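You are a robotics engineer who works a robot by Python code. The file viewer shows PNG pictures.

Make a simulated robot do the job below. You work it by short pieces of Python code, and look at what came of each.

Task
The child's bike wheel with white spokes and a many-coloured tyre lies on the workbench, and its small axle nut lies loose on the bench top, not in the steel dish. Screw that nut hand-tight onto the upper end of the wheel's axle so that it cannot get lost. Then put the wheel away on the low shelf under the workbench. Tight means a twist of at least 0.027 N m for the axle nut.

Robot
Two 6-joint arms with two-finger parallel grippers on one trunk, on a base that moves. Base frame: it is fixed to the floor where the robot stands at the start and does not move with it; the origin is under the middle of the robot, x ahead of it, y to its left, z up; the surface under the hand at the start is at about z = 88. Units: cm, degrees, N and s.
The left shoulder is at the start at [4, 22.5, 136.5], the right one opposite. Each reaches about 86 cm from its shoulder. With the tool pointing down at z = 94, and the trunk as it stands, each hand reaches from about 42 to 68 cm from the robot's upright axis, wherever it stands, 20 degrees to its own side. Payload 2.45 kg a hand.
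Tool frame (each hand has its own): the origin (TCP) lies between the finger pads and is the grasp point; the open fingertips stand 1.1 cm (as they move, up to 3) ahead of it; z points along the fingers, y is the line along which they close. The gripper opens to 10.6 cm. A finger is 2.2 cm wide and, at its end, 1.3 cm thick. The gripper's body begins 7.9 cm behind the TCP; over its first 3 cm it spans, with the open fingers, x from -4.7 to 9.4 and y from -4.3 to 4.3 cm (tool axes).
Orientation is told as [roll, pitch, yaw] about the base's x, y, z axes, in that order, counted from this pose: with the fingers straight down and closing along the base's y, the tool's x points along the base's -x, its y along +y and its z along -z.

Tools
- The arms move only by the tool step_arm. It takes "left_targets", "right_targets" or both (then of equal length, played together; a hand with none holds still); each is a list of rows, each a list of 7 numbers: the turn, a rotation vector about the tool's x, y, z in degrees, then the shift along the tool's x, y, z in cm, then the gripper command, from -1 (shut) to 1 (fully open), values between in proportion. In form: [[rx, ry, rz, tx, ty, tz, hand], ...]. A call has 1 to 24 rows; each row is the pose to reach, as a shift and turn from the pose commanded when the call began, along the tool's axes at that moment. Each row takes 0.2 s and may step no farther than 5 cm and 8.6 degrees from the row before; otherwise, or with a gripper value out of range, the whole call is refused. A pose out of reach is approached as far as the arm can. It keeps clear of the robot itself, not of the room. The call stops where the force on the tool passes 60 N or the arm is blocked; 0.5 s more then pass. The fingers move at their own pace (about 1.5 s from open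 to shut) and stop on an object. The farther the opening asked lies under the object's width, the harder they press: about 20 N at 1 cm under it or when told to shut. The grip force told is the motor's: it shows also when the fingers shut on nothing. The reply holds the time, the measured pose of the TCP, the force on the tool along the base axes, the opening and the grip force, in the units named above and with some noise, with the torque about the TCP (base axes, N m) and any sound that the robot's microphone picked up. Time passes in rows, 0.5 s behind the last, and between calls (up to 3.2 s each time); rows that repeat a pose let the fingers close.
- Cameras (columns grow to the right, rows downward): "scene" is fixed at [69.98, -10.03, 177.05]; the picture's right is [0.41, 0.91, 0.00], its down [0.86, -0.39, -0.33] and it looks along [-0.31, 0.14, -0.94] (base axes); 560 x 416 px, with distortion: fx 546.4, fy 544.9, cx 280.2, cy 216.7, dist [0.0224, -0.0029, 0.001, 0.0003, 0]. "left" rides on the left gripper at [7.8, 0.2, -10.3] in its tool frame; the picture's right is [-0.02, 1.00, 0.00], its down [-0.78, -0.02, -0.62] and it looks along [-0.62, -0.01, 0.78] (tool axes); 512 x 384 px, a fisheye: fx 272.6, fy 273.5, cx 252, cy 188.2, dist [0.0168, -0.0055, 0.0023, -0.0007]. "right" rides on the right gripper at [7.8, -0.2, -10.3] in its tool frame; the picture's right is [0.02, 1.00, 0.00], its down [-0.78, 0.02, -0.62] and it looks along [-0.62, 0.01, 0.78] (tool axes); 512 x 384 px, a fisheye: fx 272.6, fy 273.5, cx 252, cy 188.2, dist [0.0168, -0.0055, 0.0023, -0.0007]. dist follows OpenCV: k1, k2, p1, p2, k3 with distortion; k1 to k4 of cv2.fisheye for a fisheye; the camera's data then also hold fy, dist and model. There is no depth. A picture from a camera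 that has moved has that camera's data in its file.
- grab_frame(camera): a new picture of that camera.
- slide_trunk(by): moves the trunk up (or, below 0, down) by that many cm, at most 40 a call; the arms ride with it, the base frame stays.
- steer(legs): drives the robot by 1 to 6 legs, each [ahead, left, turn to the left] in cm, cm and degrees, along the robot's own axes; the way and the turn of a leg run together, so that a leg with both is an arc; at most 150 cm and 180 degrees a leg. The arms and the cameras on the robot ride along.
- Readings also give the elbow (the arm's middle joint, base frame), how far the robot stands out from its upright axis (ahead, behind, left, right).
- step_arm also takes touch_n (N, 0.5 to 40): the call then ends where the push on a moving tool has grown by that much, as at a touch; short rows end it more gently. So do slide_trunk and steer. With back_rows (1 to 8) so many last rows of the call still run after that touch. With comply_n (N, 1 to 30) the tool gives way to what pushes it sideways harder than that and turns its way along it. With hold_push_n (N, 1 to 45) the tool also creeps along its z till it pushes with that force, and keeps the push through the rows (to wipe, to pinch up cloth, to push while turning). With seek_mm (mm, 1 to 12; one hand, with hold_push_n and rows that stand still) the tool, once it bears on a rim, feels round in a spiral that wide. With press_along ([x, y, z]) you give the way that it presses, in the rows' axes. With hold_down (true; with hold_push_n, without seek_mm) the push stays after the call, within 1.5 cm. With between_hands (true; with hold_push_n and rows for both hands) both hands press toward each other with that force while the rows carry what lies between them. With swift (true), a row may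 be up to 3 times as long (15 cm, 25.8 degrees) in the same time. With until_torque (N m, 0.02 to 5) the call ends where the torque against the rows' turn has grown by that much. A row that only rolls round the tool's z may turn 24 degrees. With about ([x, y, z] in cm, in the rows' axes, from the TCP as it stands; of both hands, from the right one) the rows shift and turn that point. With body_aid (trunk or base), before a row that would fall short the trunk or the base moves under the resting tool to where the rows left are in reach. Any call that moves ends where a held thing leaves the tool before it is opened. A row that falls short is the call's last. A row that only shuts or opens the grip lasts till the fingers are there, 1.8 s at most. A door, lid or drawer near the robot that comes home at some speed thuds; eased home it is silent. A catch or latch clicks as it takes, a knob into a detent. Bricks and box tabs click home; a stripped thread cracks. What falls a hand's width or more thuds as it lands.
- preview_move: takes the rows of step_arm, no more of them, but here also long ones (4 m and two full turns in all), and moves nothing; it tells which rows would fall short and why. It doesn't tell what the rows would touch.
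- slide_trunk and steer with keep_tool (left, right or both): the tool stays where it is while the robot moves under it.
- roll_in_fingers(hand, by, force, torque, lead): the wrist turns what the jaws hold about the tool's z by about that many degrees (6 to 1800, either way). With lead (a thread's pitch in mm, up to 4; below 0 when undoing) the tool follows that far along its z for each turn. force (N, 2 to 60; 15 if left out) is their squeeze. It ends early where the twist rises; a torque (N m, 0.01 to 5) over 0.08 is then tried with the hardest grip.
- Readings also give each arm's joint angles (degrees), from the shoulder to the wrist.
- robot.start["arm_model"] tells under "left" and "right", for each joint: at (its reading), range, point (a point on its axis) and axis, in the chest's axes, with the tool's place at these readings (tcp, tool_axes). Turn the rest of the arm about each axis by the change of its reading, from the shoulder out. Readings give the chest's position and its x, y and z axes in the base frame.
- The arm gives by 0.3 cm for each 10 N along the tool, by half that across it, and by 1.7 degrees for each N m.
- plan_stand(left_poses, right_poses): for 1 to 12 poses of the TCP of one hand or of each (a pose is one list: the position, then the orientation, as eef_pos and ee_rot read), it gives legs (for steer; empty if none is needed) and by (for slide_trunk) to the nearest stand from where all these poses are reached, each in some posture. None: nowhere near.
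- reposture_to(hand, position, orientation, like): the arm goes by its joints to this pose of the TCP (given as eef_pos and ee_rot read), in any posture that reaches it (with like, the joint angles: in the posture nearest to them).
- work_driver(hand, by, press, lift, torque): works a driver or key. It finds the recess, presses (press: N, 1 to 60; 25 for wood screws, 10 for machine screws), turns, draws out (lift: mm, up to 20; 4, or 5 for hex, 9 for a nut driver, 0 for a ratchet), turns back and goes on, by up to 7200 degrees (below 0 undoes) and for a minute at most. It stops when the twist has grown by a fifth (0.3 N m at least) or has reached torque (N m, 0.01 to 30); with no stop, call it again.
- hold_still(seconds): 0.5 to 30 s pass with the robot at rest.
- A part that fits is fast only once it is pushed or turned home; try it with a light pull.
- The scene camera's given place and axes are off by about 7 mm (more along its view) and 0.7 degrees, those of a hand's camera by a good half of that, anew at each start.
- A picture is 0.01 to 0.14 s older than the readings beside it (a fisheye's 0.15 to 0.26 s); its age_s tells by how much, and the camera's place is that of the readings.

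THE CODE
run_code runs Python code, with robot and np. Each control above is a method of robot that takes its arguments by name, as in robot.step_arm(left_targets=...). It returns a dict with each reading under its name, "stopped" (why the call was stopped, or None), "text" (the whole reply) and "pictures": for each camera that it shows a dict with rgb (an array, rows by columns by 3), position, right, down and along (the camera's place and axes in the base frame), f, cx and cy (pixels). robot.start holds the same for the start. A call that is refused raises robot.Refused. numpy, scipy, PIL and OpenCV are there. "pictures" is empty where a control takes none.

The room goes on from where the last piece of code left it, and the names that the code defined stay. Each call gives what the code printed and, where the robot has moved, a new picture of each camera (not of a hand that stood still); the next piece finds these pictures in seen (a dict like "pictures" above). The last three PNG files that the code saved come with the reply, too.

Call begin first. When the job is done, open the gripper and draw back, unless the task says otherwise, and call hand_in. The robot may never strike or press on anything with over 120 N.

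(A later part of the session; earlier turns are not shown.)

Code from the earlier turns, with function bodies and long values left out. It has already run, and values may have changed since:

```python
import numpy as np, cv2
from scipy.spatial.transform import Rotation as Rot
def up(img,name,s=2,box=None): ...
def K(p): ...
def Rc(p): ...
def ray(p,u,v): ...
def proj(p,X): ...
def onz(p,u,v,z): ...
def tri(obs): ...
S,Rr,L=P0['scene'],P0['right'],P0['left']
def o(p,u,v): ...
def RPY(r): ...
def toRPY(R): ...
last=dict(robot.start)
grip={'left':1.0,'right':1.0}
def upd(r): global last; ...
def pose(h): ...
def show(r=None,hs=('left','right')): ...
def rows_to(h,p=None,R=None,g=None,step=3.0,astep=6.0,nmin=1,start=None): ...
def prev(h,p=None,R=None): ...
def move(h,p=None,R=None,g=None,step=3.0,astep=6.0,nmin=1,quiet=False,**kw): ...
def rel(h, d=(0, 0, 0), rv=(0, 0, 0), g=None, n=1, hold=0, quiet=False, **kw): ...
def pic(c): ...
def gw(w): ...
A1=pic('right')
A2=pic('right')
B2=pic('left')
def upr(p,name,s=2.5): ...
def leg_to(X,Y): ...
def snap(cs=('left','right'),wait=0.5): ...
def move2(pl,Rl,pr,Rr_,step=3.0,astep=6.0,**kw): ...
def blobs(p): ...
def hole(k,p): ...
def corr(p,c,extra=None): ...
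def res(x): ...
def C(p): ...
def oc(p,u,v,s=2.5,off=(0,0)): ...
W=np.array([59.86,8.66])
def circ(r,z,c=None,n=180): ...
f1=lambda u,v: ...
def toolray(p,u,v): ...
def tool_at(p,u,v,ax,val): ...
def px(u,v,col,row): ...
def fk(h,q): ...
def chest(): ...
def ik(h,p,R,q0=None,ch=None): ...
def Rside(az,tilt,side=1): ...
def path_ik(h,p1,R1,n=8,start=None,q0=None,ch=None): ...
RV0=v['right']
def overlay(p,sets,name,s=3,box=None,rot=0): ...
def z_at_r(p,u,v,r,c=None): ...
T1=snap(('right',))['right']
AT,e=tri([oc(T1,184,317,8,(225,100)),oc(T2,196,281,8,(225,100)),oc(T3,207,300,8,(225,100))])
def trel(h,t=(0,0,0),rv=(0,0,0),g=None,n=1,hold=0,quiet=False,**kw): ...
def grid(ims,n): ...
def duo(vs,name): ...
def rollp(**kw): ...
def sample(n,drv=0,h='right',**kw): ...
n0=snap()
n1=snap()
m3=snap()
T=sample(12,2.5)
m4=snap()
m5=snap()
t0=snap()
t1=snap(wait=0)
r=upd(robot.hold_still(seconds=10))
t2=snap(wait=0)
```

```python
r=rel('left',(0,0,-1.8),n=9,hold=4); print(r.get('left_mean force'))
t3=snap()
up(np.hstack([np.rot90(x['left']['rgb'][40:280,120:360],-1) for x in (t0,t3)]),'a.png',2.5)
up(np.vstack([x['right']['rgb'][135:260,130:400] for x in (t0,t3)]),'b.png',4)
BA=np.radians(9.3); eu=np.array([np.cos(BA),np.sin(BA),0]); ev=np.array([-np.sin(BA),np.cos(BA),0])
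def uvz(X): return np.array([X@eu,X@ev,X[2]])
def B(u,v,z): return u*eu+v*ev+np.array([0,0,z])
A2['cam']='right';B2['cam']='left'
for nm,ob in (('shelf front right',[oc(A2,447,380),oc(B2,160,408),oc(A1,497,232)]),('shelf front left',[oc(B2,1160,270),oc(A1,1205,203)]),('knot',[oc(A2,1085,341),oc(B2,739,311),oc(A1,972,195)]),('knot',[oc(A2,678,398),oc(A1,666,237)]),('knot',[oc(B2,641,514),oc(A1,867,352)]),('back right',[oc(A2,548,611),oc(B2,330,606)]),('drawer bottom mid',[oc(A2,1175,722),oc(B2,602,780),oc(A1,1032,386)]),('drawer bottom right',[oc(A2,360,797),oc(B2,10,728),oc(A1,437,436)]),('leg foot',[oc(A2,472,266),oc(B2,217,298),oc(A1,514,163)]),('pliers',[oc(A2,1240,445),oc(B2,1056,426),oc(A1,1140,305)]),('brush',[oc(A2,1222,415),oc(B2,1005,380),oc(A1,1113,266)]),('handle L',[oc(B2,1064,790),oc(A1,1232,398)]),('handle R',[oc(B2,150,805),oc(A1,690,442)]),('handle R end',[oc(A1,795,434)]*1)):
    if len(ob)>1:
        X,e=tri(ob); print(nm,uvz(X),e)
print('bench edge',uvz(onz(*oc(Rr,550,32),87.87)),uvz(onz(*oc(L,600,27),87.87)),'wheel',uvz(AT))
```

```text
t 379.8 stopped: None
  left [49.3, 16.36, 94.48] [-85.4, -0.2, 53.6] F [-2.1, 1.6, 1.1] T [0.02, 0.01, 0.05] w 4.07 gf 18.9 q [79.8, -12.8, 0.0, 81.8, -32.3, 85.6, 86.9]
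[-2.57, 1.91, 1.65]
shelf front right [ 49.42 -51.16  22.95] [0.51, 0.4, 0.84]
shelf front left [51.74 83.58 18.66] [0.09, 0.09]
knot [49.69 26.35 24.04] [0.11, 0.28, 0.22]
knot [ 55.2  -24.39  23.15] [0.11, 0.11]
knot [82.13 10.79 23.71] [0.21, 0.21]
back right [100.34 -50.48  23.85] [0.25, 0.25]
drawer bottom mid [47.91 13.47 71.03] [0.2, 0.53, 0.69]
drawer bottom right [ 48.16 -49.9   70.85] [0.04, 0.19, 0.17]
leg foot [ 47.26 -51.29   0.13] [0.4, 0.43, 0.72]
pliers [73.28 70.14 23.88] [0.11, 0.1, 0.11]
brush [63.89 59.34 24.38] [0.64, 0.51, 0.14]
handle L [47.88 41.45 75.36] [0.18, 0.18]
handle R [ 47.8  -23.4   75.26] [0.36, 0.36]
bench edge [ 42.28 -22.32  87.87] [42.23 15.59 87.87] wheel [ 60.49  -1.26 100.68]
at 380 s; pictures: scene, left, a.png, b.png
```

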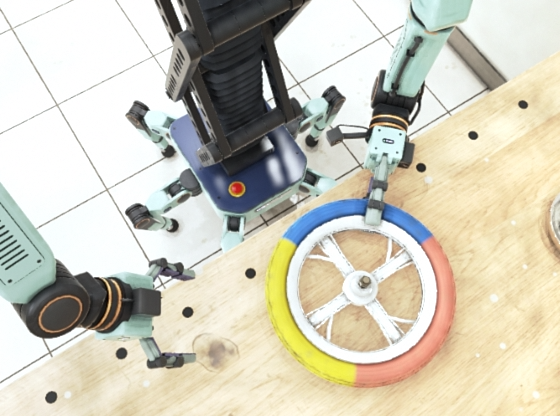

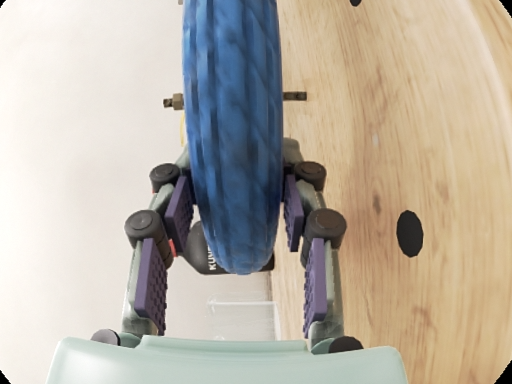

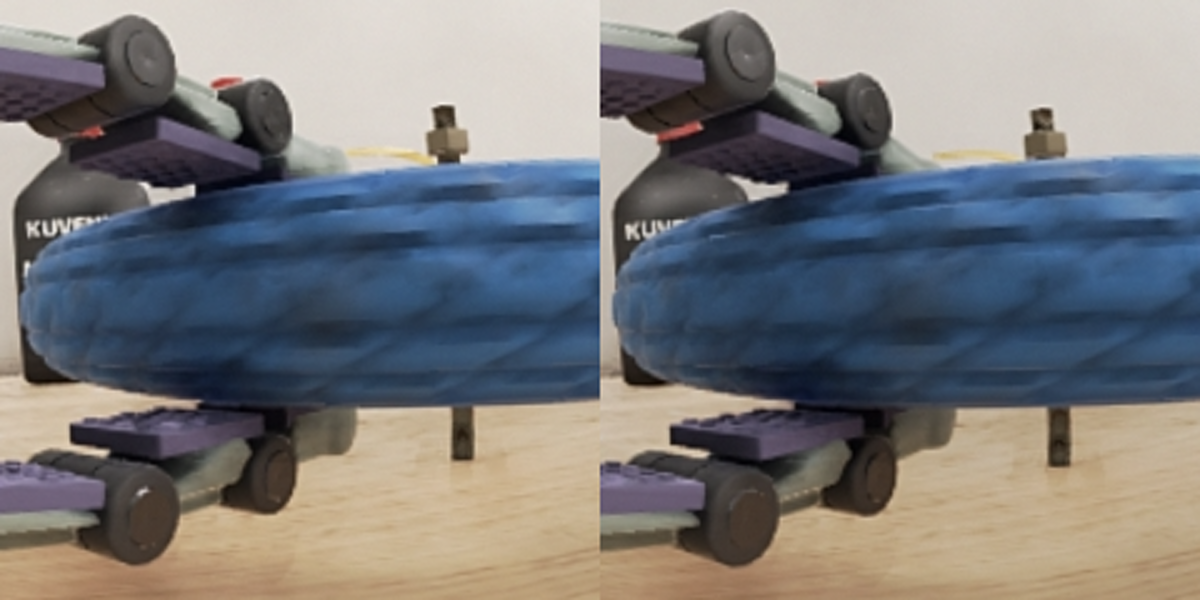

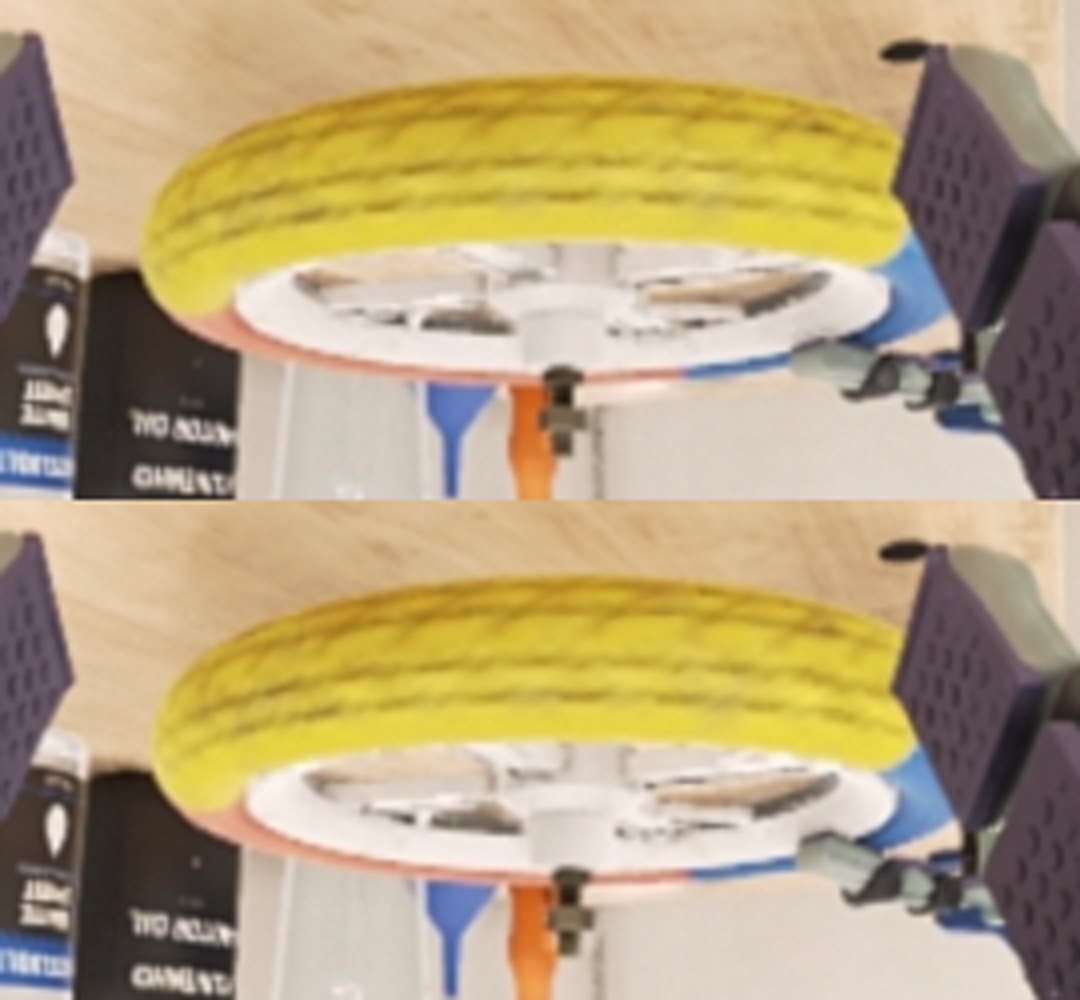

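```python
r=trel('left',(0,0,-0.2),n=2,hold=4); print(r.get('left_mean force'))
def seg(a,b,n=12): return a+(b-a)*np.linspace(0,1,n)[:,None]
def boxd(P,u0,z0,z1):
    U=P@eu; du=np.maximum(u0-U,0); dz=np.maximum(np.maximum(z0-P[:,2],P[:,2]-z1),0); return np.hypot(du,dz)
def clear(pts,p):
    P=np.vstack([seg(pts[1],pts[3]),seg(pts[3],pts[4],5),seg(pts[4],pts[5]),seg(pts[5],pts[6],3)])
    return min(boxd(P,48,71,88).min(),boxd(P,44.5,73,78).min(),boxd(P,42.2,82.5,88).min())
def chest_at(u,v,hd,z):
    return B(u,v,z),Rot.from_euler('z',9.3+hd,degrees=True).as_matrix()
def Rtool(th,az,top=False):
    R=RPY([0,-th,9.3+az]); return R@np.diag([-1.,-1,1]) if top else R
SH=23.8; HG=97.55-87.87
for th in (30,40,50):
  for hd,az in ((0,0),(20,0),(40,0),(60,0),(90,0),(40,20)):
    best=None
    for ur in np.arange(-8,12.1,2):
      for dv in ((-22.5*np.cos(np.radians(hd))+x) for x in (0,)):
        R=Rtool(th,az); p=B(66.5,0,SH+HG)-1.5*R[:,2]
        ch=chest_at(ur,-dv,hd,89.5)
        q,e,pts=ik('right',p,R,[60,hd*0.5,0,40,10,10,0],ch)
        if e<0.05 and q[3]>18:
            c=clear(pts,p)
            if best is None or c>best[0]: best=(round(c,1),ur,q,uvz(pts[3]),uvz(pts[5]))
    print(th,hd,az,best)
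```

```text
t 381.6 stopped: None
  left [49.23, 16.46, 94.41] [-85.0, -0.2, 53.7] F [-2.0, 1.3, 0.3] T [0.12, 0.11, 0.05] w 4.03 gf 19.3 q [79.8, -12.7, 0.0, 82.0, -32.4, 85.5, 86.9]
[-1.54, 1.33, 0.01]
30 0 0 (np.float64(6.1), np.float64(-2.0), array([ 67.17,  -0.01,   0.  ,  23.06,  -0.02, -14.09,   0.02]), array([30.85, -0.  , 74.11]), array([54.9 , -0.  , 53.57]))
30 20 0 (np.float64(3.4), np.float64(-8.0), array([ 71.7 ,  18.41,   0.  ,  35.95,  29.53,  -7.54, -24.33]), array([33.64,  1.42, 76.95]), array([54.9 ,  0.  , 53.57]))
30 40 0 (np.float64(0.0), np.float64(-8.0), array([ 79.75,  38.64,   0.  ,  62.18, -24.31,  11.32,  28.65]), array([41.35,  2.76, 82.02]), array([54.9 , -0.  , 53.57]))
30 60 0 (np.float64(0.0), np.float64(-8.0), array([ 80.01,  57.84,   0.  ,  73.33, -18.16,  19.77,  23.61]), array([45.61,  4.05, 83.53]), array([54.9 , -0.  , 53.57]))
30 90 0 (np.float64(0.0), np.float64(-8.0), array([ 58.62,  69.3 ,   0.  ,  75.7 , -29.98,  29.41,  61.23]), array([44.92, 12.29, 80.95]), array([54.9 , -0.  , 53.57]))
30 40 20 (np.float64(0.0), np.float64(-8.0), array([ 77.43,  42.24,   0.  ,  58.52, -68.91,  19.31,  53.07]), array([41.11,  0.53, 81.32]), array([55.6 , -3.97, 53.57]))
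40 0 0 (np.float64(6.1), np.float64(-2.0), array([70.61, -0.01,  0.  , 37.09,  0.05,  6.5 , -0.05]), array([31.72, -0.  , 75.86]), array([51.59, -0.  , 51.25]))
40 20 0 (np.float64(4.4), np.float64(-8.0), array([ 72.56,  18.15,   0.  ,  44.79, -12.02,  11.68,  17.24]), array([33.81,  1.63, 77.36]), array([51.59, -0.  , 51.25]))
40 40 0 (np.float64(0.0), np.float64(-8.0), array([77.34, 37.23,  0.  , 66.24, -8.12, 26.63, 14.81]), array([41.05,  3.34, 80.89]), array([51.59, -0.  , 51.25]))
40 60 0 (np.float64(0.0), np.float64(-8.0), array([75.15, 53.94,  0.  , 76.15, -8.23, 35.12, 19.77]), array([45.14,  5.71, 81.69]), array([51.59, -0.  , 51.25]))
40 90 0 (np.float64(0.0), np.float64(-8.0), array([53.73, 62.41,  0.  , 78.27, -9.28, 40.27, 51.19]), array([43.32, 14.4 , 78.17]), array([51.59, -0.  , 51.25]))
40 40 20 (np.float64(0.0), np.float64(-8.0), array([ 74.43,  42.01,   0.  ,  61.77, -44.27,  31.41,  30.26]), array([40.76,  0.37, 80.11]), array([52.49, -5.1 , 51.25]))
50 0 0 (np.float64(11.3), np.float64(-4.0), array([62.62, -0.01,  0.  , 25.95,  0.02, 13.35, -0.03]), array([27.53, -0.  , 71.87]), array([48.73, -0.  , 48.4 ]))
50 20 0 (np.float64(6.8), np.float64(-8.0), array([69.62, 17.33,  0.  , 46.73, -2.29, 26.16,  8.99]), array([33.17,  1.87, 75.87]), array([48.73, -0.  , 48.4 ]))
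50 40 0 (np.float64(1.6), np.float64(-8.0), array([72.49, 34.58,  0.  , 66.42, -1.95, 40.57, 13.29]), array([40.29,  4.28, 78.58]), array([48.73, -0.  , 48.4 ]))
50 60 0 (np.float64(0.0), np.float64(-8.0), array([68.24, 48.24,  0.  , 75.62, -0.11, 48.58, 21.18]), array([44.01,  7.82, 78.68]), array([48.73, -0.  , 48.4 ]))
50 90 0 (np.float64(2.7), np.float64(-8.0), array([47.68, 54.18,  0.  , 77.58,  7.36, 49.31, 48.15]), array([40.87, 16.08, 74.47]), array([48.73, -0.  , 48.4 ]))
50 40 20 (np.float64(2.0), np.float64(-8.0), array([ 68.7 ,  40.21,   0.  ,  61.08, -33.06,  44.7 ,  23.86]), array([39.94,  0.68, 77.68]), array([49.8 , -6.08, 48.4 ]))
at 382 s; pictures: scene
```

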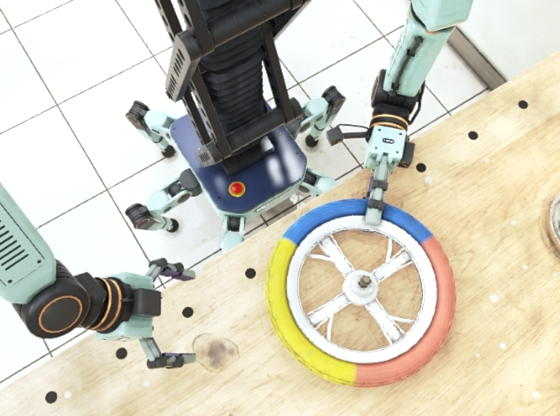

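```python
for th in (35,40,50):
  for hd,az in ((0,0),(30,0),(60,0),(90,0),(90,30),(75,-20)):
    out=[]
    for ur in np.arange(-32,4.1,1.5):
        R=Rtool(th,az); p=B(66.5,0,SH+HG)-1.5*R[:,2]
        a=np.radians(hd); wv=uvz(p-21.7*R[:,2])[1]
        sv=-22.5*np.cos(a)+4*np.sin(a)
        ch=chest_at(ur,wv-sv,hd,89.5)
        q,e,pts=ik('right',p,R,[60,hd*0.5,0,40,10,10,0],ch)
        if e<0.05 and q[3]>22:
            out.append((round(float(clear(pts,p)),1),float(ur),q,uvz(pts[3])))
    out.sort(key=lambda x:-x[0])
    print(th,hd,az,out[0] if out else None,[o_[0] for o_ in out[1:4]])
```

```text
35 0 0 (5.7, -2.0, array([70.07, -0.01,  0.  , 32.39, -0.12, -2.66,  0.11]), array([31.59, -0.  , 75.58])) [3.6, 2.0, 0.9]
35 30 0 (5.4, -12.5, array([  68.33,   25.  ,    0.  ,   33.9 , -111.79,    3.9 ,  122.35]), array([31.88,  1.25, 75.82])) [3.4, 1.9, 0.9]
35 60 0 (7.4, -20.0, array([  54.32,   46.46,    0.  ,   27.71, -104.73,   10.31,  134.8 ]), array([30.14,  2.48, 74.  ])) [5.0, 3.1, 1.7]
35 90 0 (8.7, -20.0, array([ 30.64,  57.88,   0.  ,  35.59, -61.04,  19.5 , 122.77]), array([30.04,  6.27, 73.1 ])) [6.9, 5.3, 3.8]
35 90 30 (7.9, -18.5, array([ 28.95,  57.58,   0.  ,  33.62, -51.3 ,  35.75,  91.06]), array([31.45, -0.8 , 72.8 ])) [6.1, 4.4, 2.6]
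35 75 -20 (6.9, -20.0, array([45.4 , 54.41,  0.  , 31.83, 42.95, -8.99, 15.47]), array([31.26,  8.72, 74.08])) [4.8, 3.1, 1.8]
40 0 0 (8.7, -3.5, array([65.5 , -0.01,  0.  , 25.03, -0.69, -0.45,  0.68]), array([28.88, -0.  , 73.27])) [6.1, 4.3, 2.9]
40 30 0 (8.4, -14.0, array([ 63.68,  24.27,   0.  ,  27.22, -69.44,   3.17,  82.25]), array([29.29,  1.06, 73.66])) [6.0, 4.2, 2.8]
40 60 0 (7.7, -20.0, array([ 56.24,  45.9 ,   0.  ,  33.5 , -46.43,   8.76,  75.61]), array([30.3 ,  3.2 , 74.43])) [5.7, 4.1, 2.8]
40 90 0 (11.3, -21.5, array([ 24.49,  55.48,   0.  ,  29.47, -49.63,  16.02, 118.07]), array([27.79,  4.95, 71.5 ])) [9.5, 7.9, 6.4]
40 90 30 (10.7, -20.0, array([ 20.32,  54.94,   0.  ,  24.46, -40.66,  33.49,  90.77]), array([29.12, -3.75, 70.95])) [8.8, 7.2, 5.5]
40 75 -20 (10.1, -21.5, array([37.11, 52.12,  0.  , 22.96, 25.53, -8.35, 39.78]), array([28.57,  7.82, 71.77])) [7.6, 5.7, 4.2]
50 0 0 (10.4, -3.5, array([64.53, -0.01,  0.  , 30.42,  0.02, 15.92, -0.02]), array([28.6, -0. , 72.8])) [8.3, 6.7, 5.2]
50 30 0 (10.2, -14.0, array([62.39, 23.25,  0.  , 32.  ,  0.43, 16.83, 13.52]), array([28.89,  1.44, 72.99])) [8.2, 6.7, 5.1]
50 60 0 (12.4, -21.5, array([47.52, 42.72,  0.  , 25.54,  0.29, 13.11, 36.53]), array([26.91,  2.5 , 71.15])) [10.0, 8.3, 6.8]
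50 90 0 (13.8, -21.5, array([25.9 , 52.24,  0.  , 33.71,  2.26, 17.43, 67.65]), array([26.71,  6.04, 70.28])) [12.2, 10.9, 9.5]
50 90 30 (13.1, -20.0, array([ 20.53,  51.63,   0.  ,  26.64, -16.52,  35.56,  69.79]), array([28.  , -4.58, 69.55])) [11.6, 10.0, 8.5]
50 75 -20 (12.2, -21.5, array([ 37.22,  49.3 ,   0.  ,  27.49,  83.01,   8.11, -16.75]), array([27.79,  9.81, 70.8 ])) [10.2, 8.6, 6.9]
at 382 s; pictures: none, as the robot has not moved
```

```python
AX=np.array([59.9,8.53])
overlay(T1,[(circ(1.5,97.6,AX,40),(255,0,0)),(circ(1.62,95.6,AX,40),(0,160,0)),(circ(2.45,95.6,AX,60),(0,0,255))],'a.png',9,(200,50,300,150))
overlay(RV0,[(circ(1.5,97.6,W,20),(255,0,0)),(circ(1.62,95.6,W,20),(0,160,0)),(circ(2.45,95.6,W,30),(0,0,255))],'b.png',14,(225,190,300,255))
for az in (25,-20):
    R=Rtool(52,az,True); p=np.r_[59.6,8.8,97.55]-1.5*R[:,2]
    for j7 in (160,-160):
        q,e,pts=ik('right',p,R,[110,0,0,85,0,40,j7]); print(az,q,round(e,2),uvz(pts[3]),uvz(pts[5]))
    for ur in (-4,-5,-6):
        p=B(66.5,5,SH+HG)-1.5*R[:,2]; wv=uvz(p-21.7*R[:,2])[1]
        q,e,pts=ik('right',p,R,[60,0,0,35,30*np.sign(az),20,140*np.sign(az)],chest_at(ur,wv+22.5,0,89.5)); print('   shelf',ur,q,round(e,2),round(clear(pts,p),1),wv)
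```

```text
25 [105.11 -10.75   0.    97.67  -9.74  47.14 172.  ] 3.18 [ 35.16  -6.49 141.71] [ 42.22  -6.78 110.88]
25 [ 106.15   -6.88    0.     96.12  -24.13   43.3  -172.  ] 0.17 [ 35.37  -8.66 142.38] [ 43.8   -8.77 111.9 ]
   shelf -4 [ 63.81  -4.7    0.    29.4   -9.78  17.18 172.  ] 3.87 11.1 -2.726243450196233
   shelf -5 [ 61.54  -4.82   0.    23.61  -9.25  13.56 172.  ] 4.07 12.5 -2.726243450196233
   shelf -6 [ 59.89  -4.9    0.    19.1   -8.82  10.64 172.  ] 4.33 13.7 -2.726243450196233
-20 [105.42 -23.     0.    88.03  45.14  31.99 172.  ] 3.23 [ 33.25   0.16 141.35] [ 45.2    1.66 112.11]
-20 [ 106.47  -23.      0.     93.52   31.92   37.38 -172.  ] 3.17 [ 33.15   0.16 141.89] [ 43.04   0.49 111.85]
   shelf -4 [  62.88    3.97    0.     27.48    6.07   16.05 -172.  ] 3.18 11.5 11.252760780665149
   shelf -5 [  59.86    4.05    0.     20.14    5.58   11.62 -172.  ] 3.33 13.1 11.252760780665149
   shelf -6 [  58.19    4.09    0.     15.58    5.25    8.68 -172.  ] 3.57 14.2 11.252760780665149
at 382 s; pictures: a.png, b.png
```

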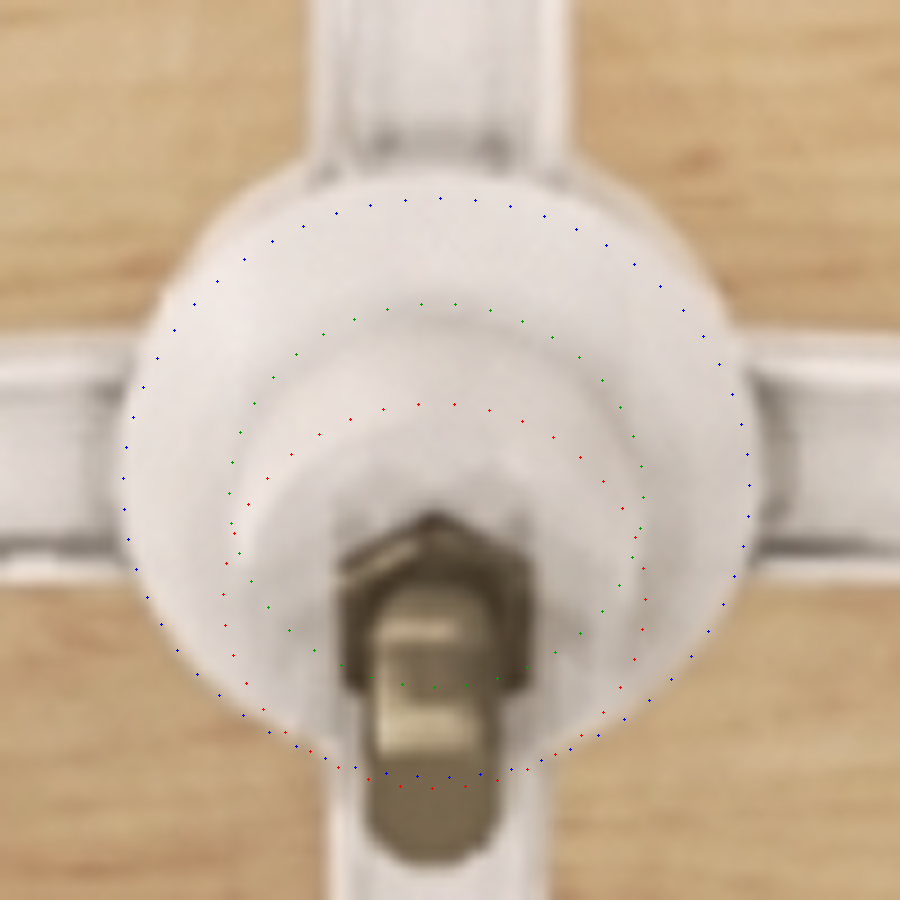

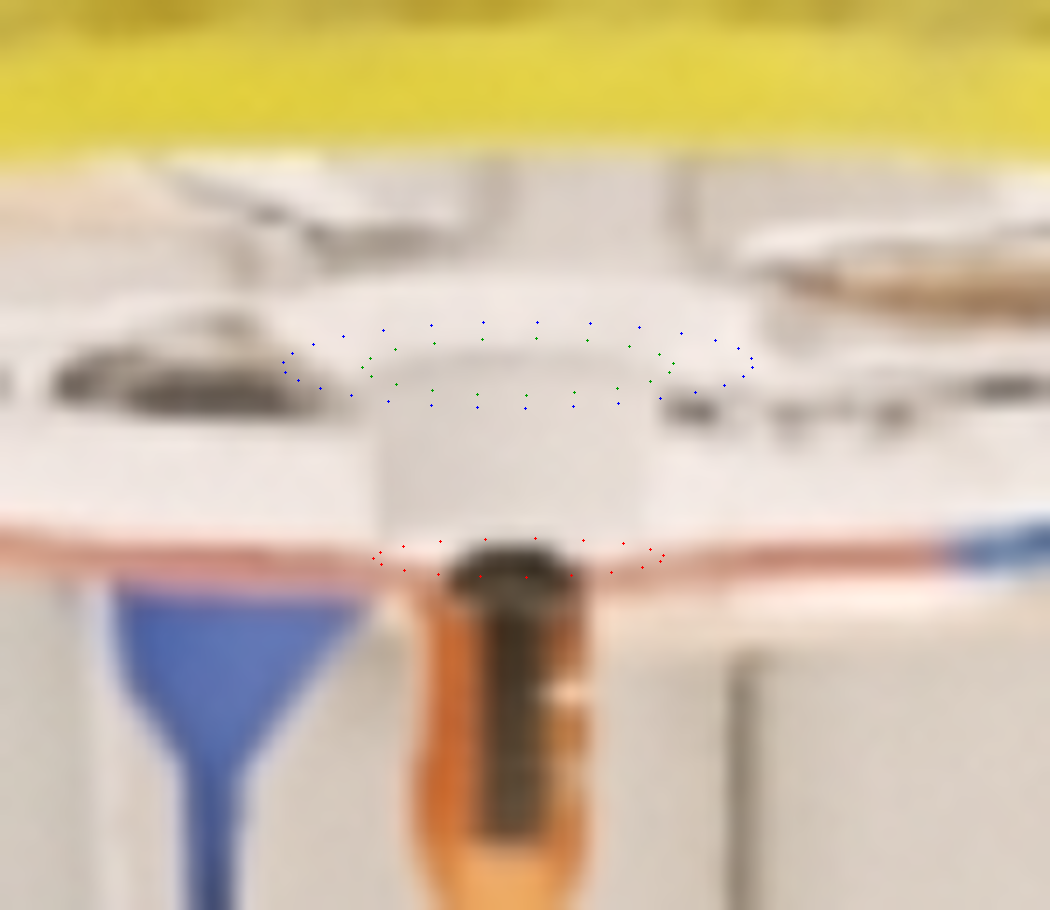

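```python
TH=52
for az in (30,40):
    R=Rtool(TH,az,True); p=np.r_[59.6,8.8,97.5]-1.5*R[:,2]
    for d in ((0,0,0),(0,0,6),(0,0,12),-8*R[:,2],-8*eu+[0,0,6]):
        q,e,pts=ik('right',p+d,R,[110,0,0,85,145,-45,10]); print(az,q,round(e,2),uvz(pts[3]),uvz(pts[5]))
for az in (12,18,25):
    R=Rtool(TH,az,True)
    for ur,dz in ((-3,0),(-4,0),(-5,0),(-4,3),(-6,3),(-7,3)):
        p=B(66.5,5,SH+HG+dz)-1.5*R[:,2]; wv=uvz(p-21.7*R[:,2])[1]
        q,e,pts=ik('right',p,R,[60,0,0,35,140,-20,30],chest_at(ur,wv+22.5,0,89.3)); print(az,'shelf',ur,dz,q,round(e,2),round(clear(pts,p),1),round(wv,1))
```

```text
30 [105.65  -4.44   0.    94.76 148.16 -43.1    8.53] 0.0 [ 35.54 -10.05 142.14] [ 44.41 -10.09 111.78]
30 [115.73  -5.04   0.   101.94 146.07 -41.18  11.99] 0.0 [ 34.    -9.69 147.65] [ 44.41 -10.09 117.78]
30 [125.6   -5.59   0.   107.12 142.07 -38.01  17.57] 0.0 [ 31.58  -9.36 152.68] [ 44.41 -10.09 123.78]
30 [116.2    1.61   0.   112.56 146.97 -48.58   1.74] 0.0 [ 33.98 -13.46 147.94] [ 38.95 -13.24 116.71]
30 [118.82  -7.1    0.   118.61 153.43 -53.47   3.89] 0.0 [ 33.24  -8.52 149.21] [ 36.41 -10.09 117.78]
40 [104.65   0.09   0.    90.62 130.16 -42.06  13.58] 0.0 [ 35.71 -12.61 141.61] [ 46.23 -12.7  111.78]
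40 [114.57   0.1    0.    97.83 127.76 -40.34  16.75] 0.0 [ 34.31 -12.61 147.08] [ 46.23 -12.7  117.78]
40 [124.17   0.11   0.   103.   123.31 -37.75  22.47] 0.0 [ 32.08 -12.59 152.07] [ 46.23 -12.7  123.78]
40 [115.46   9.11   0.   106.97 127.55 -43.8    5.2 ] 0.0 [ 33.73 -17.69 147.38] [ 41.4  -16.75 116.71]
40 [118.3    0.31   0.   115.18 137.69 -49.59   2.52] 0.0 [ 33.55 -12.72 149.06] [ 38.23 -12.7  117.78]
12 shelf -3 0 [ 64.75  -0.01   0.    32.2  152.82 -21.01  18.16] 0.0 10.3 1.2
12 shelf -4 0 [ 60.83  -0.01   0.    23.03 144.8  -16.51  26.61] 0.0 12.2 1.2
12 shelf -5 0 [ 55.34  -0.1    0.    10.69 126.17 -11.29  45.83] 0.38 14.9 1.2
12 shelf -4 3 [ 71.93  -0.01   0.    41.3  154.94 -22.75  15.87] 0.0 7.8 1.2
12 shelf -6 3 [ 66.32  -0.01   0.    27.64 143.   -15.79  28.49] 0.0 10.7 1.2
12 shelf -7 3 [ 58.52  -0.03   0.    10.69 110.86 -10.    61.39] 0.09 13.7 1.2
18 shelf -3 0 [ 63.11  -0.01   0.    28.27 137.31 -21.04  29.42] 0.0 10.8 -0.6
18 shelf -4 0 [ 55.04  -0.01   0.    10.69 113.53 -15.39  54.38] 0.0 14.3 -0.6
18 shelf -5 0 [ 55.62  -0.23   0.    10.69 112.92 -14.34  55.12] 0.74 14.6 -0.6
18 shelf -4 3 [ 70.86  -0.01   0.    38.56 141.41 -22.97  24.99] 0.0 8.0 -0.6
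18 shelf -6 3 [ 63.77  -0.01   0.    21.9  121.24 -16.54  46.36] 0.0 11.4 -0.6
18 shelf -7 3 [ 58.76  -0.16   0.    10.69 100.93 -13.76  67.49] 0.47 13.5 -0.6
25 shelf -3 0 [ 58.58  -0.01   0.    18.1  113.38 -21.27  49.1 ] 0.0 12.3 -2.7
25 shelf -4 0 [ 55.5   -0.24   0.    10.69 103.21 -19.02  60.08] 0.58 14.0 -2.7
25 shelf -5 0 [ 56.03  -0.5    0.    10.69 102.73 -17.89  60.72] 1.3 14.3 -2.7
25 shelf -4 3 [ 68.73  -0.01   0.    33.3  124.11 -23.71  37.49] 0.0 8.5 -2.7
25 shelf -6 3 [ 58.66  -0.14   0.    10.69  94.06 -18.97  69.74] 0.32 13.0 -2.7
25 shelf -7 3 [ 59.12  -0.41   0.    10.69  93.69 -17.82  70.28] 1.07 13.2 -2.7
at 382 s; pictures: none, as the robot has not moved
```

```python
move('right',[54,-19,110],[0,-10,45],g=gw(6))
move('right',[53,-18,118],[0,0,40])
RH=Rtool(TH,35,True); p=np.array([56,-8,117.])
q,e,pts=ik('right',p,RH,[125,10,0,100,135,-40,10]); print(q,e,toRPY(RH))
r=upd(robot.reposture_to(hand='right',position=list(map(float,p)),orientation=list(map(float,toRPY(RH))),like=list(map(float,q)))); show(r)
```

```text
t 383.4 stopped: None
  right [54.24, -18.9, 109.95] [-0.2, -9.8, 44.9] F [-1.1, 0.3, -0.3] T [0.02, -0.04, -0.02] w 6.01 gf 0.0 q [135.0, 31.6, 0.0, 95.7, -25.6, -32.1, -39.2]
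t 384.5 stopped: None
  right [52.88, -17.91, 118.06] [0.0, 0.3, 40.4] F [-0.2, 0.1, -0.5] T [-0.03, 0.03, 0.02] w 6.01 gf 0.0 q [142.9, 24.0, 0.0, 94.0, -25.5, -49.4, -29.3]
[143.37  40.09   0.   114.4   94.03 -16.21  20.43] 3.0818390695332667e-12 [   0.    52.  -135.7]
t 388.2 stopped: None
  left [49.27, 16.43, 94.42] [-85.1, -0.2, 53.7] F [-0.7, 0.8, -0.8] T [0.05, 0.07, 0.01] w 4.03 gf 19.3 q [79.8, -12.7, 0.0, 81.9, -32.4, 85.5, 86.9]
  right [55.95, -8.04, 117.1] [-0.3, 51.9, -135.8] F [0.7, 0.3, 0.0] T [-0.01, 0.02, 0.01] w 6.01 gf 0.1 q [143.3, 39.6, 0.0, 114.6, 94.5, -16.4, 20.4]
at 388 s; pictures: scene, right
```

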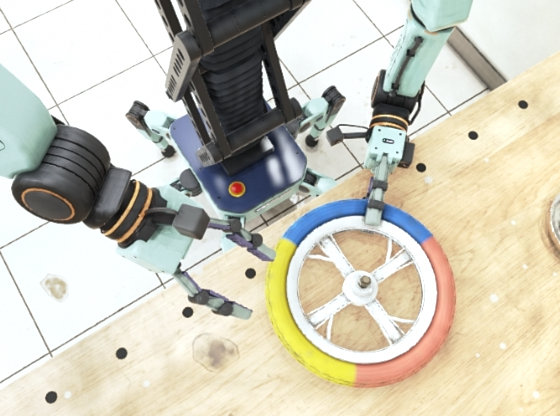

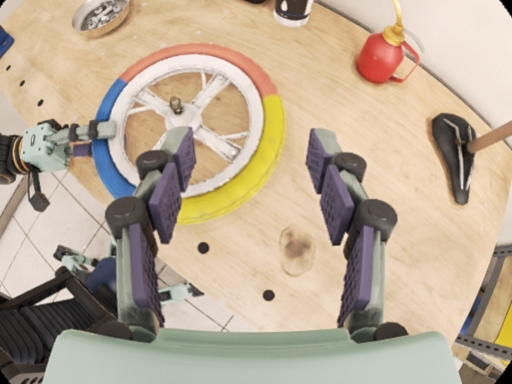

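```python
HUB=np.array([59.6,8.8,97.5])
pgr=HUB-1.5*RH[:,2]
move('right',pgr-7*RH[:,2]+[0,0,4],RH,g=gw(5.5))
U1=snap()
move('right',pgr-6*RH[:,2],RH,step=1.5)
U2=snap()
overlay(U1['right'],[(circ(0.42,100.68,HUB,16),(255,0,0)),(circ(1.45,97.6,HUB,30),(0,160,0))],'a.png',10,(215,80,295,170))
overlay(U2['right'],[(circ(0.42,100.68,HUB,16),(255,0,0)),(circ(1.45,97.6,HUB,30),(0,160,0))],'b.png',10,(215,60,295,150))
```

```text
t 390.0 stopped: None
  right [54.91, 4.07, 106.76] [0.5, 52.0, -135.2] F [0.1, 0.0, 0.5] T [0.03, 0.02, -0.04] w 5.49 gf 0.0 q [121.3, 4.9, 0.0, 112.1, 136.8, -43.5, 5.1]
t 391.9 stopped: None
  right [55.23, 4.77, 102.03] [-0.5, 52.2, -136.1] F [-0.1, 0.1, 0.0] T [0.0, 0.0, -0.02] w 5.49 gf 0.0 q [112.9, 3.3, 0.0, 105.9, 138.2, -46.2, 5.0]
at 392 s; pictures: scene, right, a.png, b.png
```

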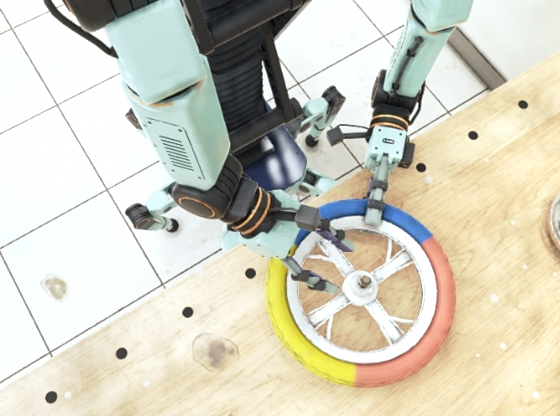

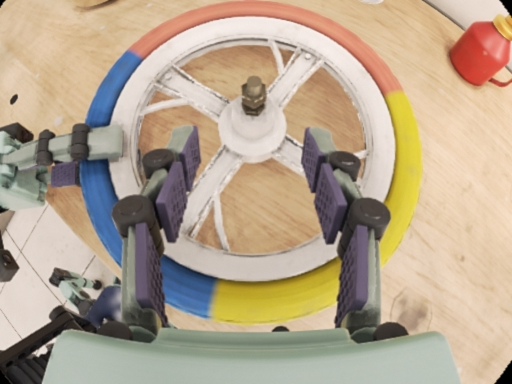

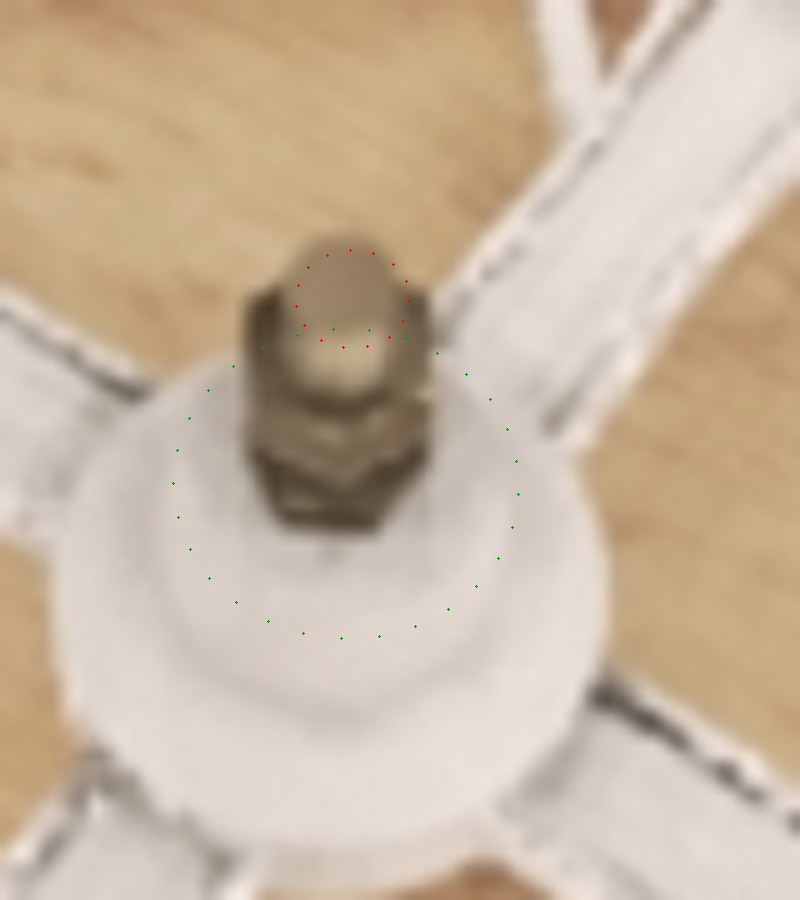

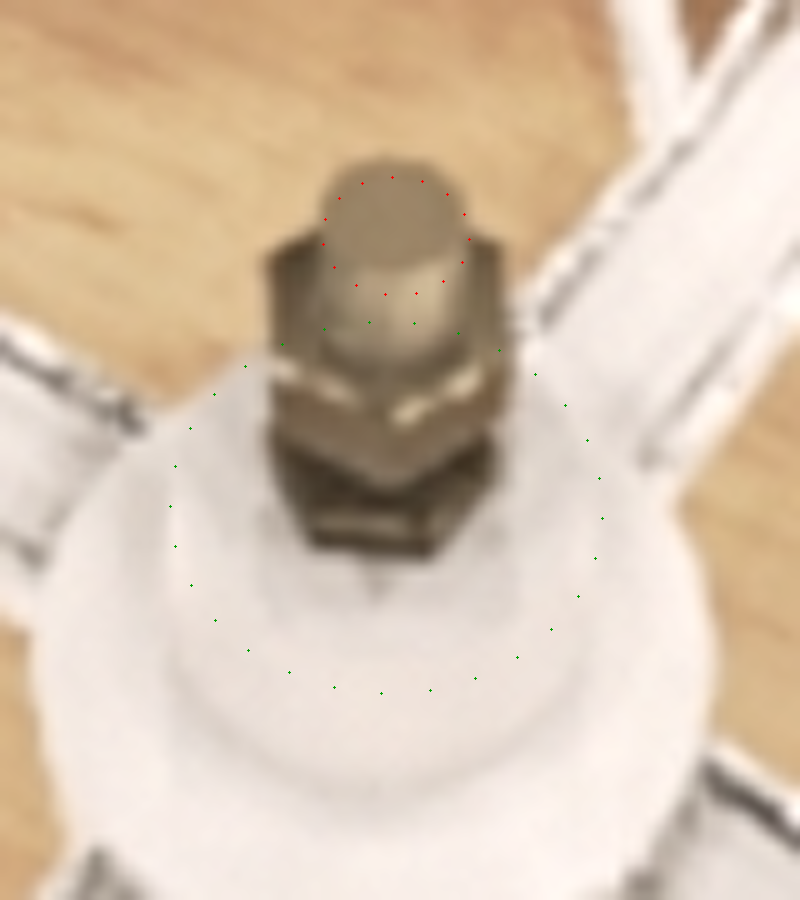

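```python
a1=onz(*oc(U1['right'],340,283,10,(215,80)),100.68); a2=onz(*oc(U2['right'],393,213,10,(215,60)),100.68)
f1_=onz(*oc(U1['right'],330,590,10,(215,80)),95.2); print(a1,a2,f1_)
HUB=np.r_[(a1[:2]+a2[:2])/2,97.6]; print(HUB)
pgr=HUB-1.5*RH[:,2]
move('right',pgr-2*RH[:,2],RH,step=1,g=gw(5.0),touch_n=3)
move('right',pgr,RH,step=0.4,touch_n=3)
U3=snap()
up(U3['right'],'a.png',6,(170,70,335,220)); up(np.rot90(U3['left']['rgb'][20:200,80:330],-1),'b.png',4)
```

```text
[ 59.63   8.96 100.68] [ 59.7    8.92 100.68] [59.54  8.9  95.2 ]
[59.66  8.94 97.6 ]
t 394.4 stopped: None
  right [57.96, 6.96, 99.87] [-0.3, 51.8, -136.3] F [-0.6, 0.5, -0.1] T [-0.03, -0.03, 0.0] w 5.0 gf 0.0 q [108.1, -0.9, 0.0, 97.4, 139.6, -43.4, 9.4]
t 395.8 stopped: None
  right [58.63, 8.12, 98.35] [0.5, 52.0, -135.3] F [-0.3, 0.8, 0.7] T [0.01, 0.02, 0.0] w 5.0 gf 0.1 q [105.2, -2.3, 0.0, 93.1, 140.0, -42.6, 10.0]
at 396 s; pictures: scene, right, a.png, b.png
```

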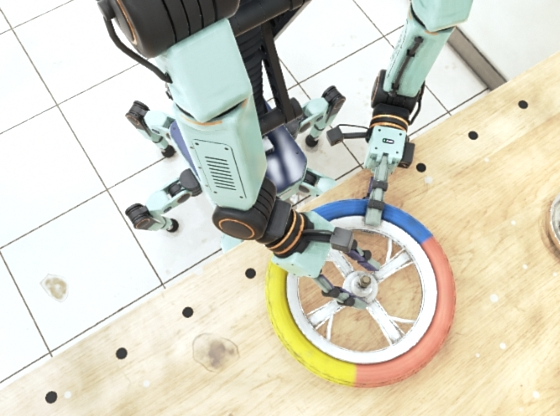

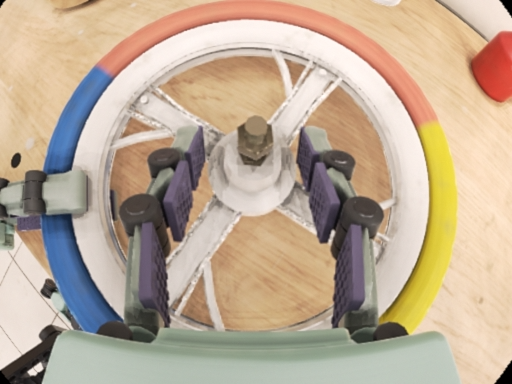

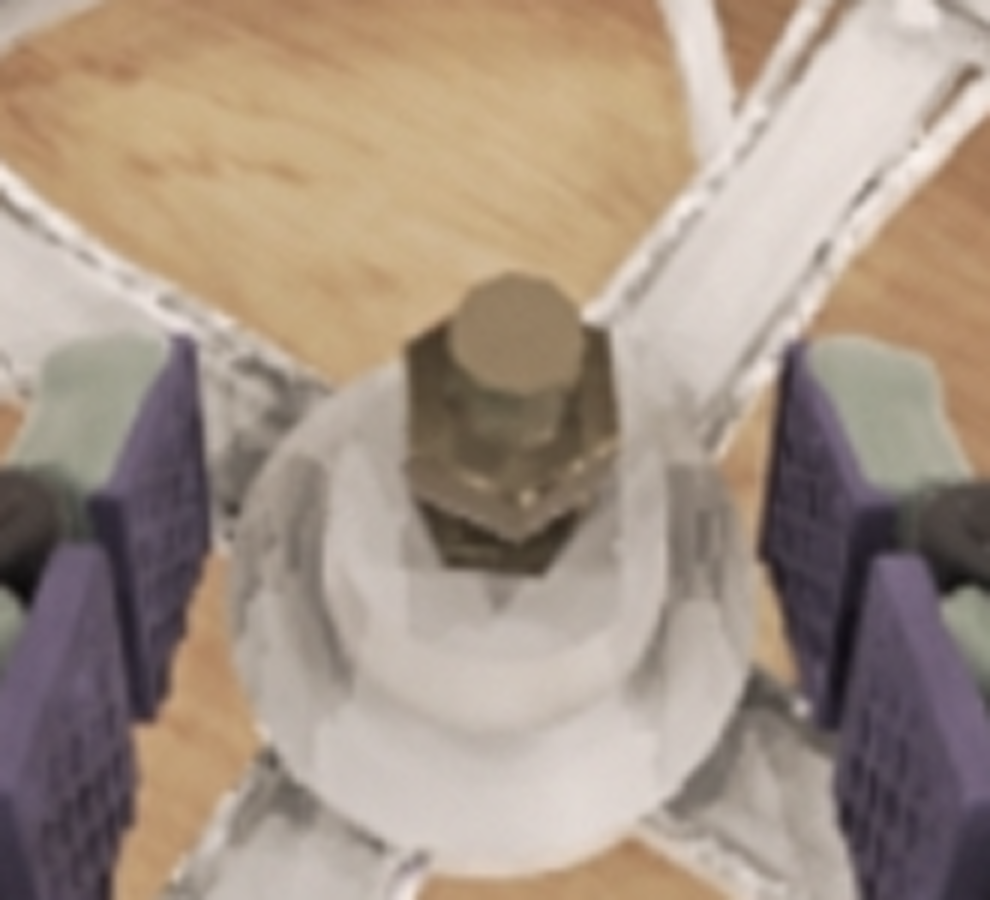

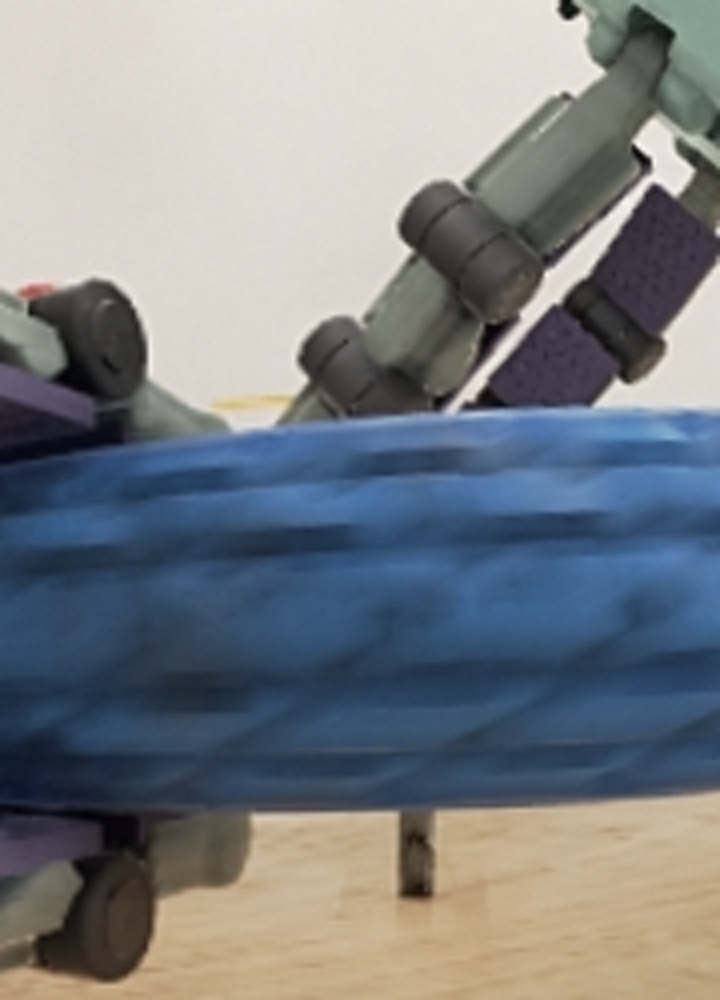

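```python
t,R=U3['right']['tcp']
at=onz(*oc(U3['right'],518,333,6,(170,70)),100.68); fl=onz(*oc(U3['right'],492,612,6,(170,70)),95.2)
print(at,fl)
ax=(at+fl)/2
for z in (97.6,96.8,96.0): print(z,R.T@(np.r_[ax[:2],z]-t))
d=np.r_[ax[:2],97.6]-(t+1.55*R[:,2]); d[2]=0; print(d)
rel('right',d,n=2,hold=1)
rows=[[0,0,0,0,0,0,gw(w)] for w in (4.6,4.2,3.8,3.5,3.2,2.9,2.6,2.2,1.8)]+[[0,0,0,0,0,0,-1]]*3
grip['right']=-1
r=upd(robot.step_arm(right_targets=rows)); show(r)
r=upd(robot.hold_still(seconds=1)); print(r['right_mean force'],r['left_mean force'])
U4=snap(wait=0)
up(U4['right'],'a.png',6,(170,70,335,220))
```

```text
[ 59.73   8.71 100.68] [59.56  8.59 95.2 ]
97.6 [0.07 0.33 1.35]
96.8 [-0.56  0.33  1.84]
96.0 [-1.19  0.32  2.33]
[ 0.15 -0.31  0.  ]
t 397.2 stopped: None
  right [58.87, 7.84, 98.56] [0.5, 52.0, -135.4] F [-0.6, 0.1, 0.8] T [-0.01, 0.01, 0.0] w 5.0 gf 0.0 q [105.3, -1.8, 0.0, 93.0, 139.4, -42.5, 10.2]
t 400.2 stopped: None
  left [49.28, 16.34, 94.53] [-85.3, -0.3, 53.7] F [2.0, -1.7, 1.4] T [0.07, 0.0, -0.07] w 4.03 gf 19.5 q [79.8, -12.7, 0.0, 81.8, -32.5, 85.5, 86.8]
  right [58.82, 7.91, 98.6] [0.1, 51.9, -135.3] F [-3.6, 2.4, 0.4] T [-0.07, 0.02, 0.16] w 2.85 gf 20.2 q [105.2, -1.8, 0.0, 92.9, 138.7, -42.4, 10.6]
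[-3.02, 2.16, 0.7] [1.92, -0.86, 1.94]
at 401 s; pictures: scene, right, a.png
```

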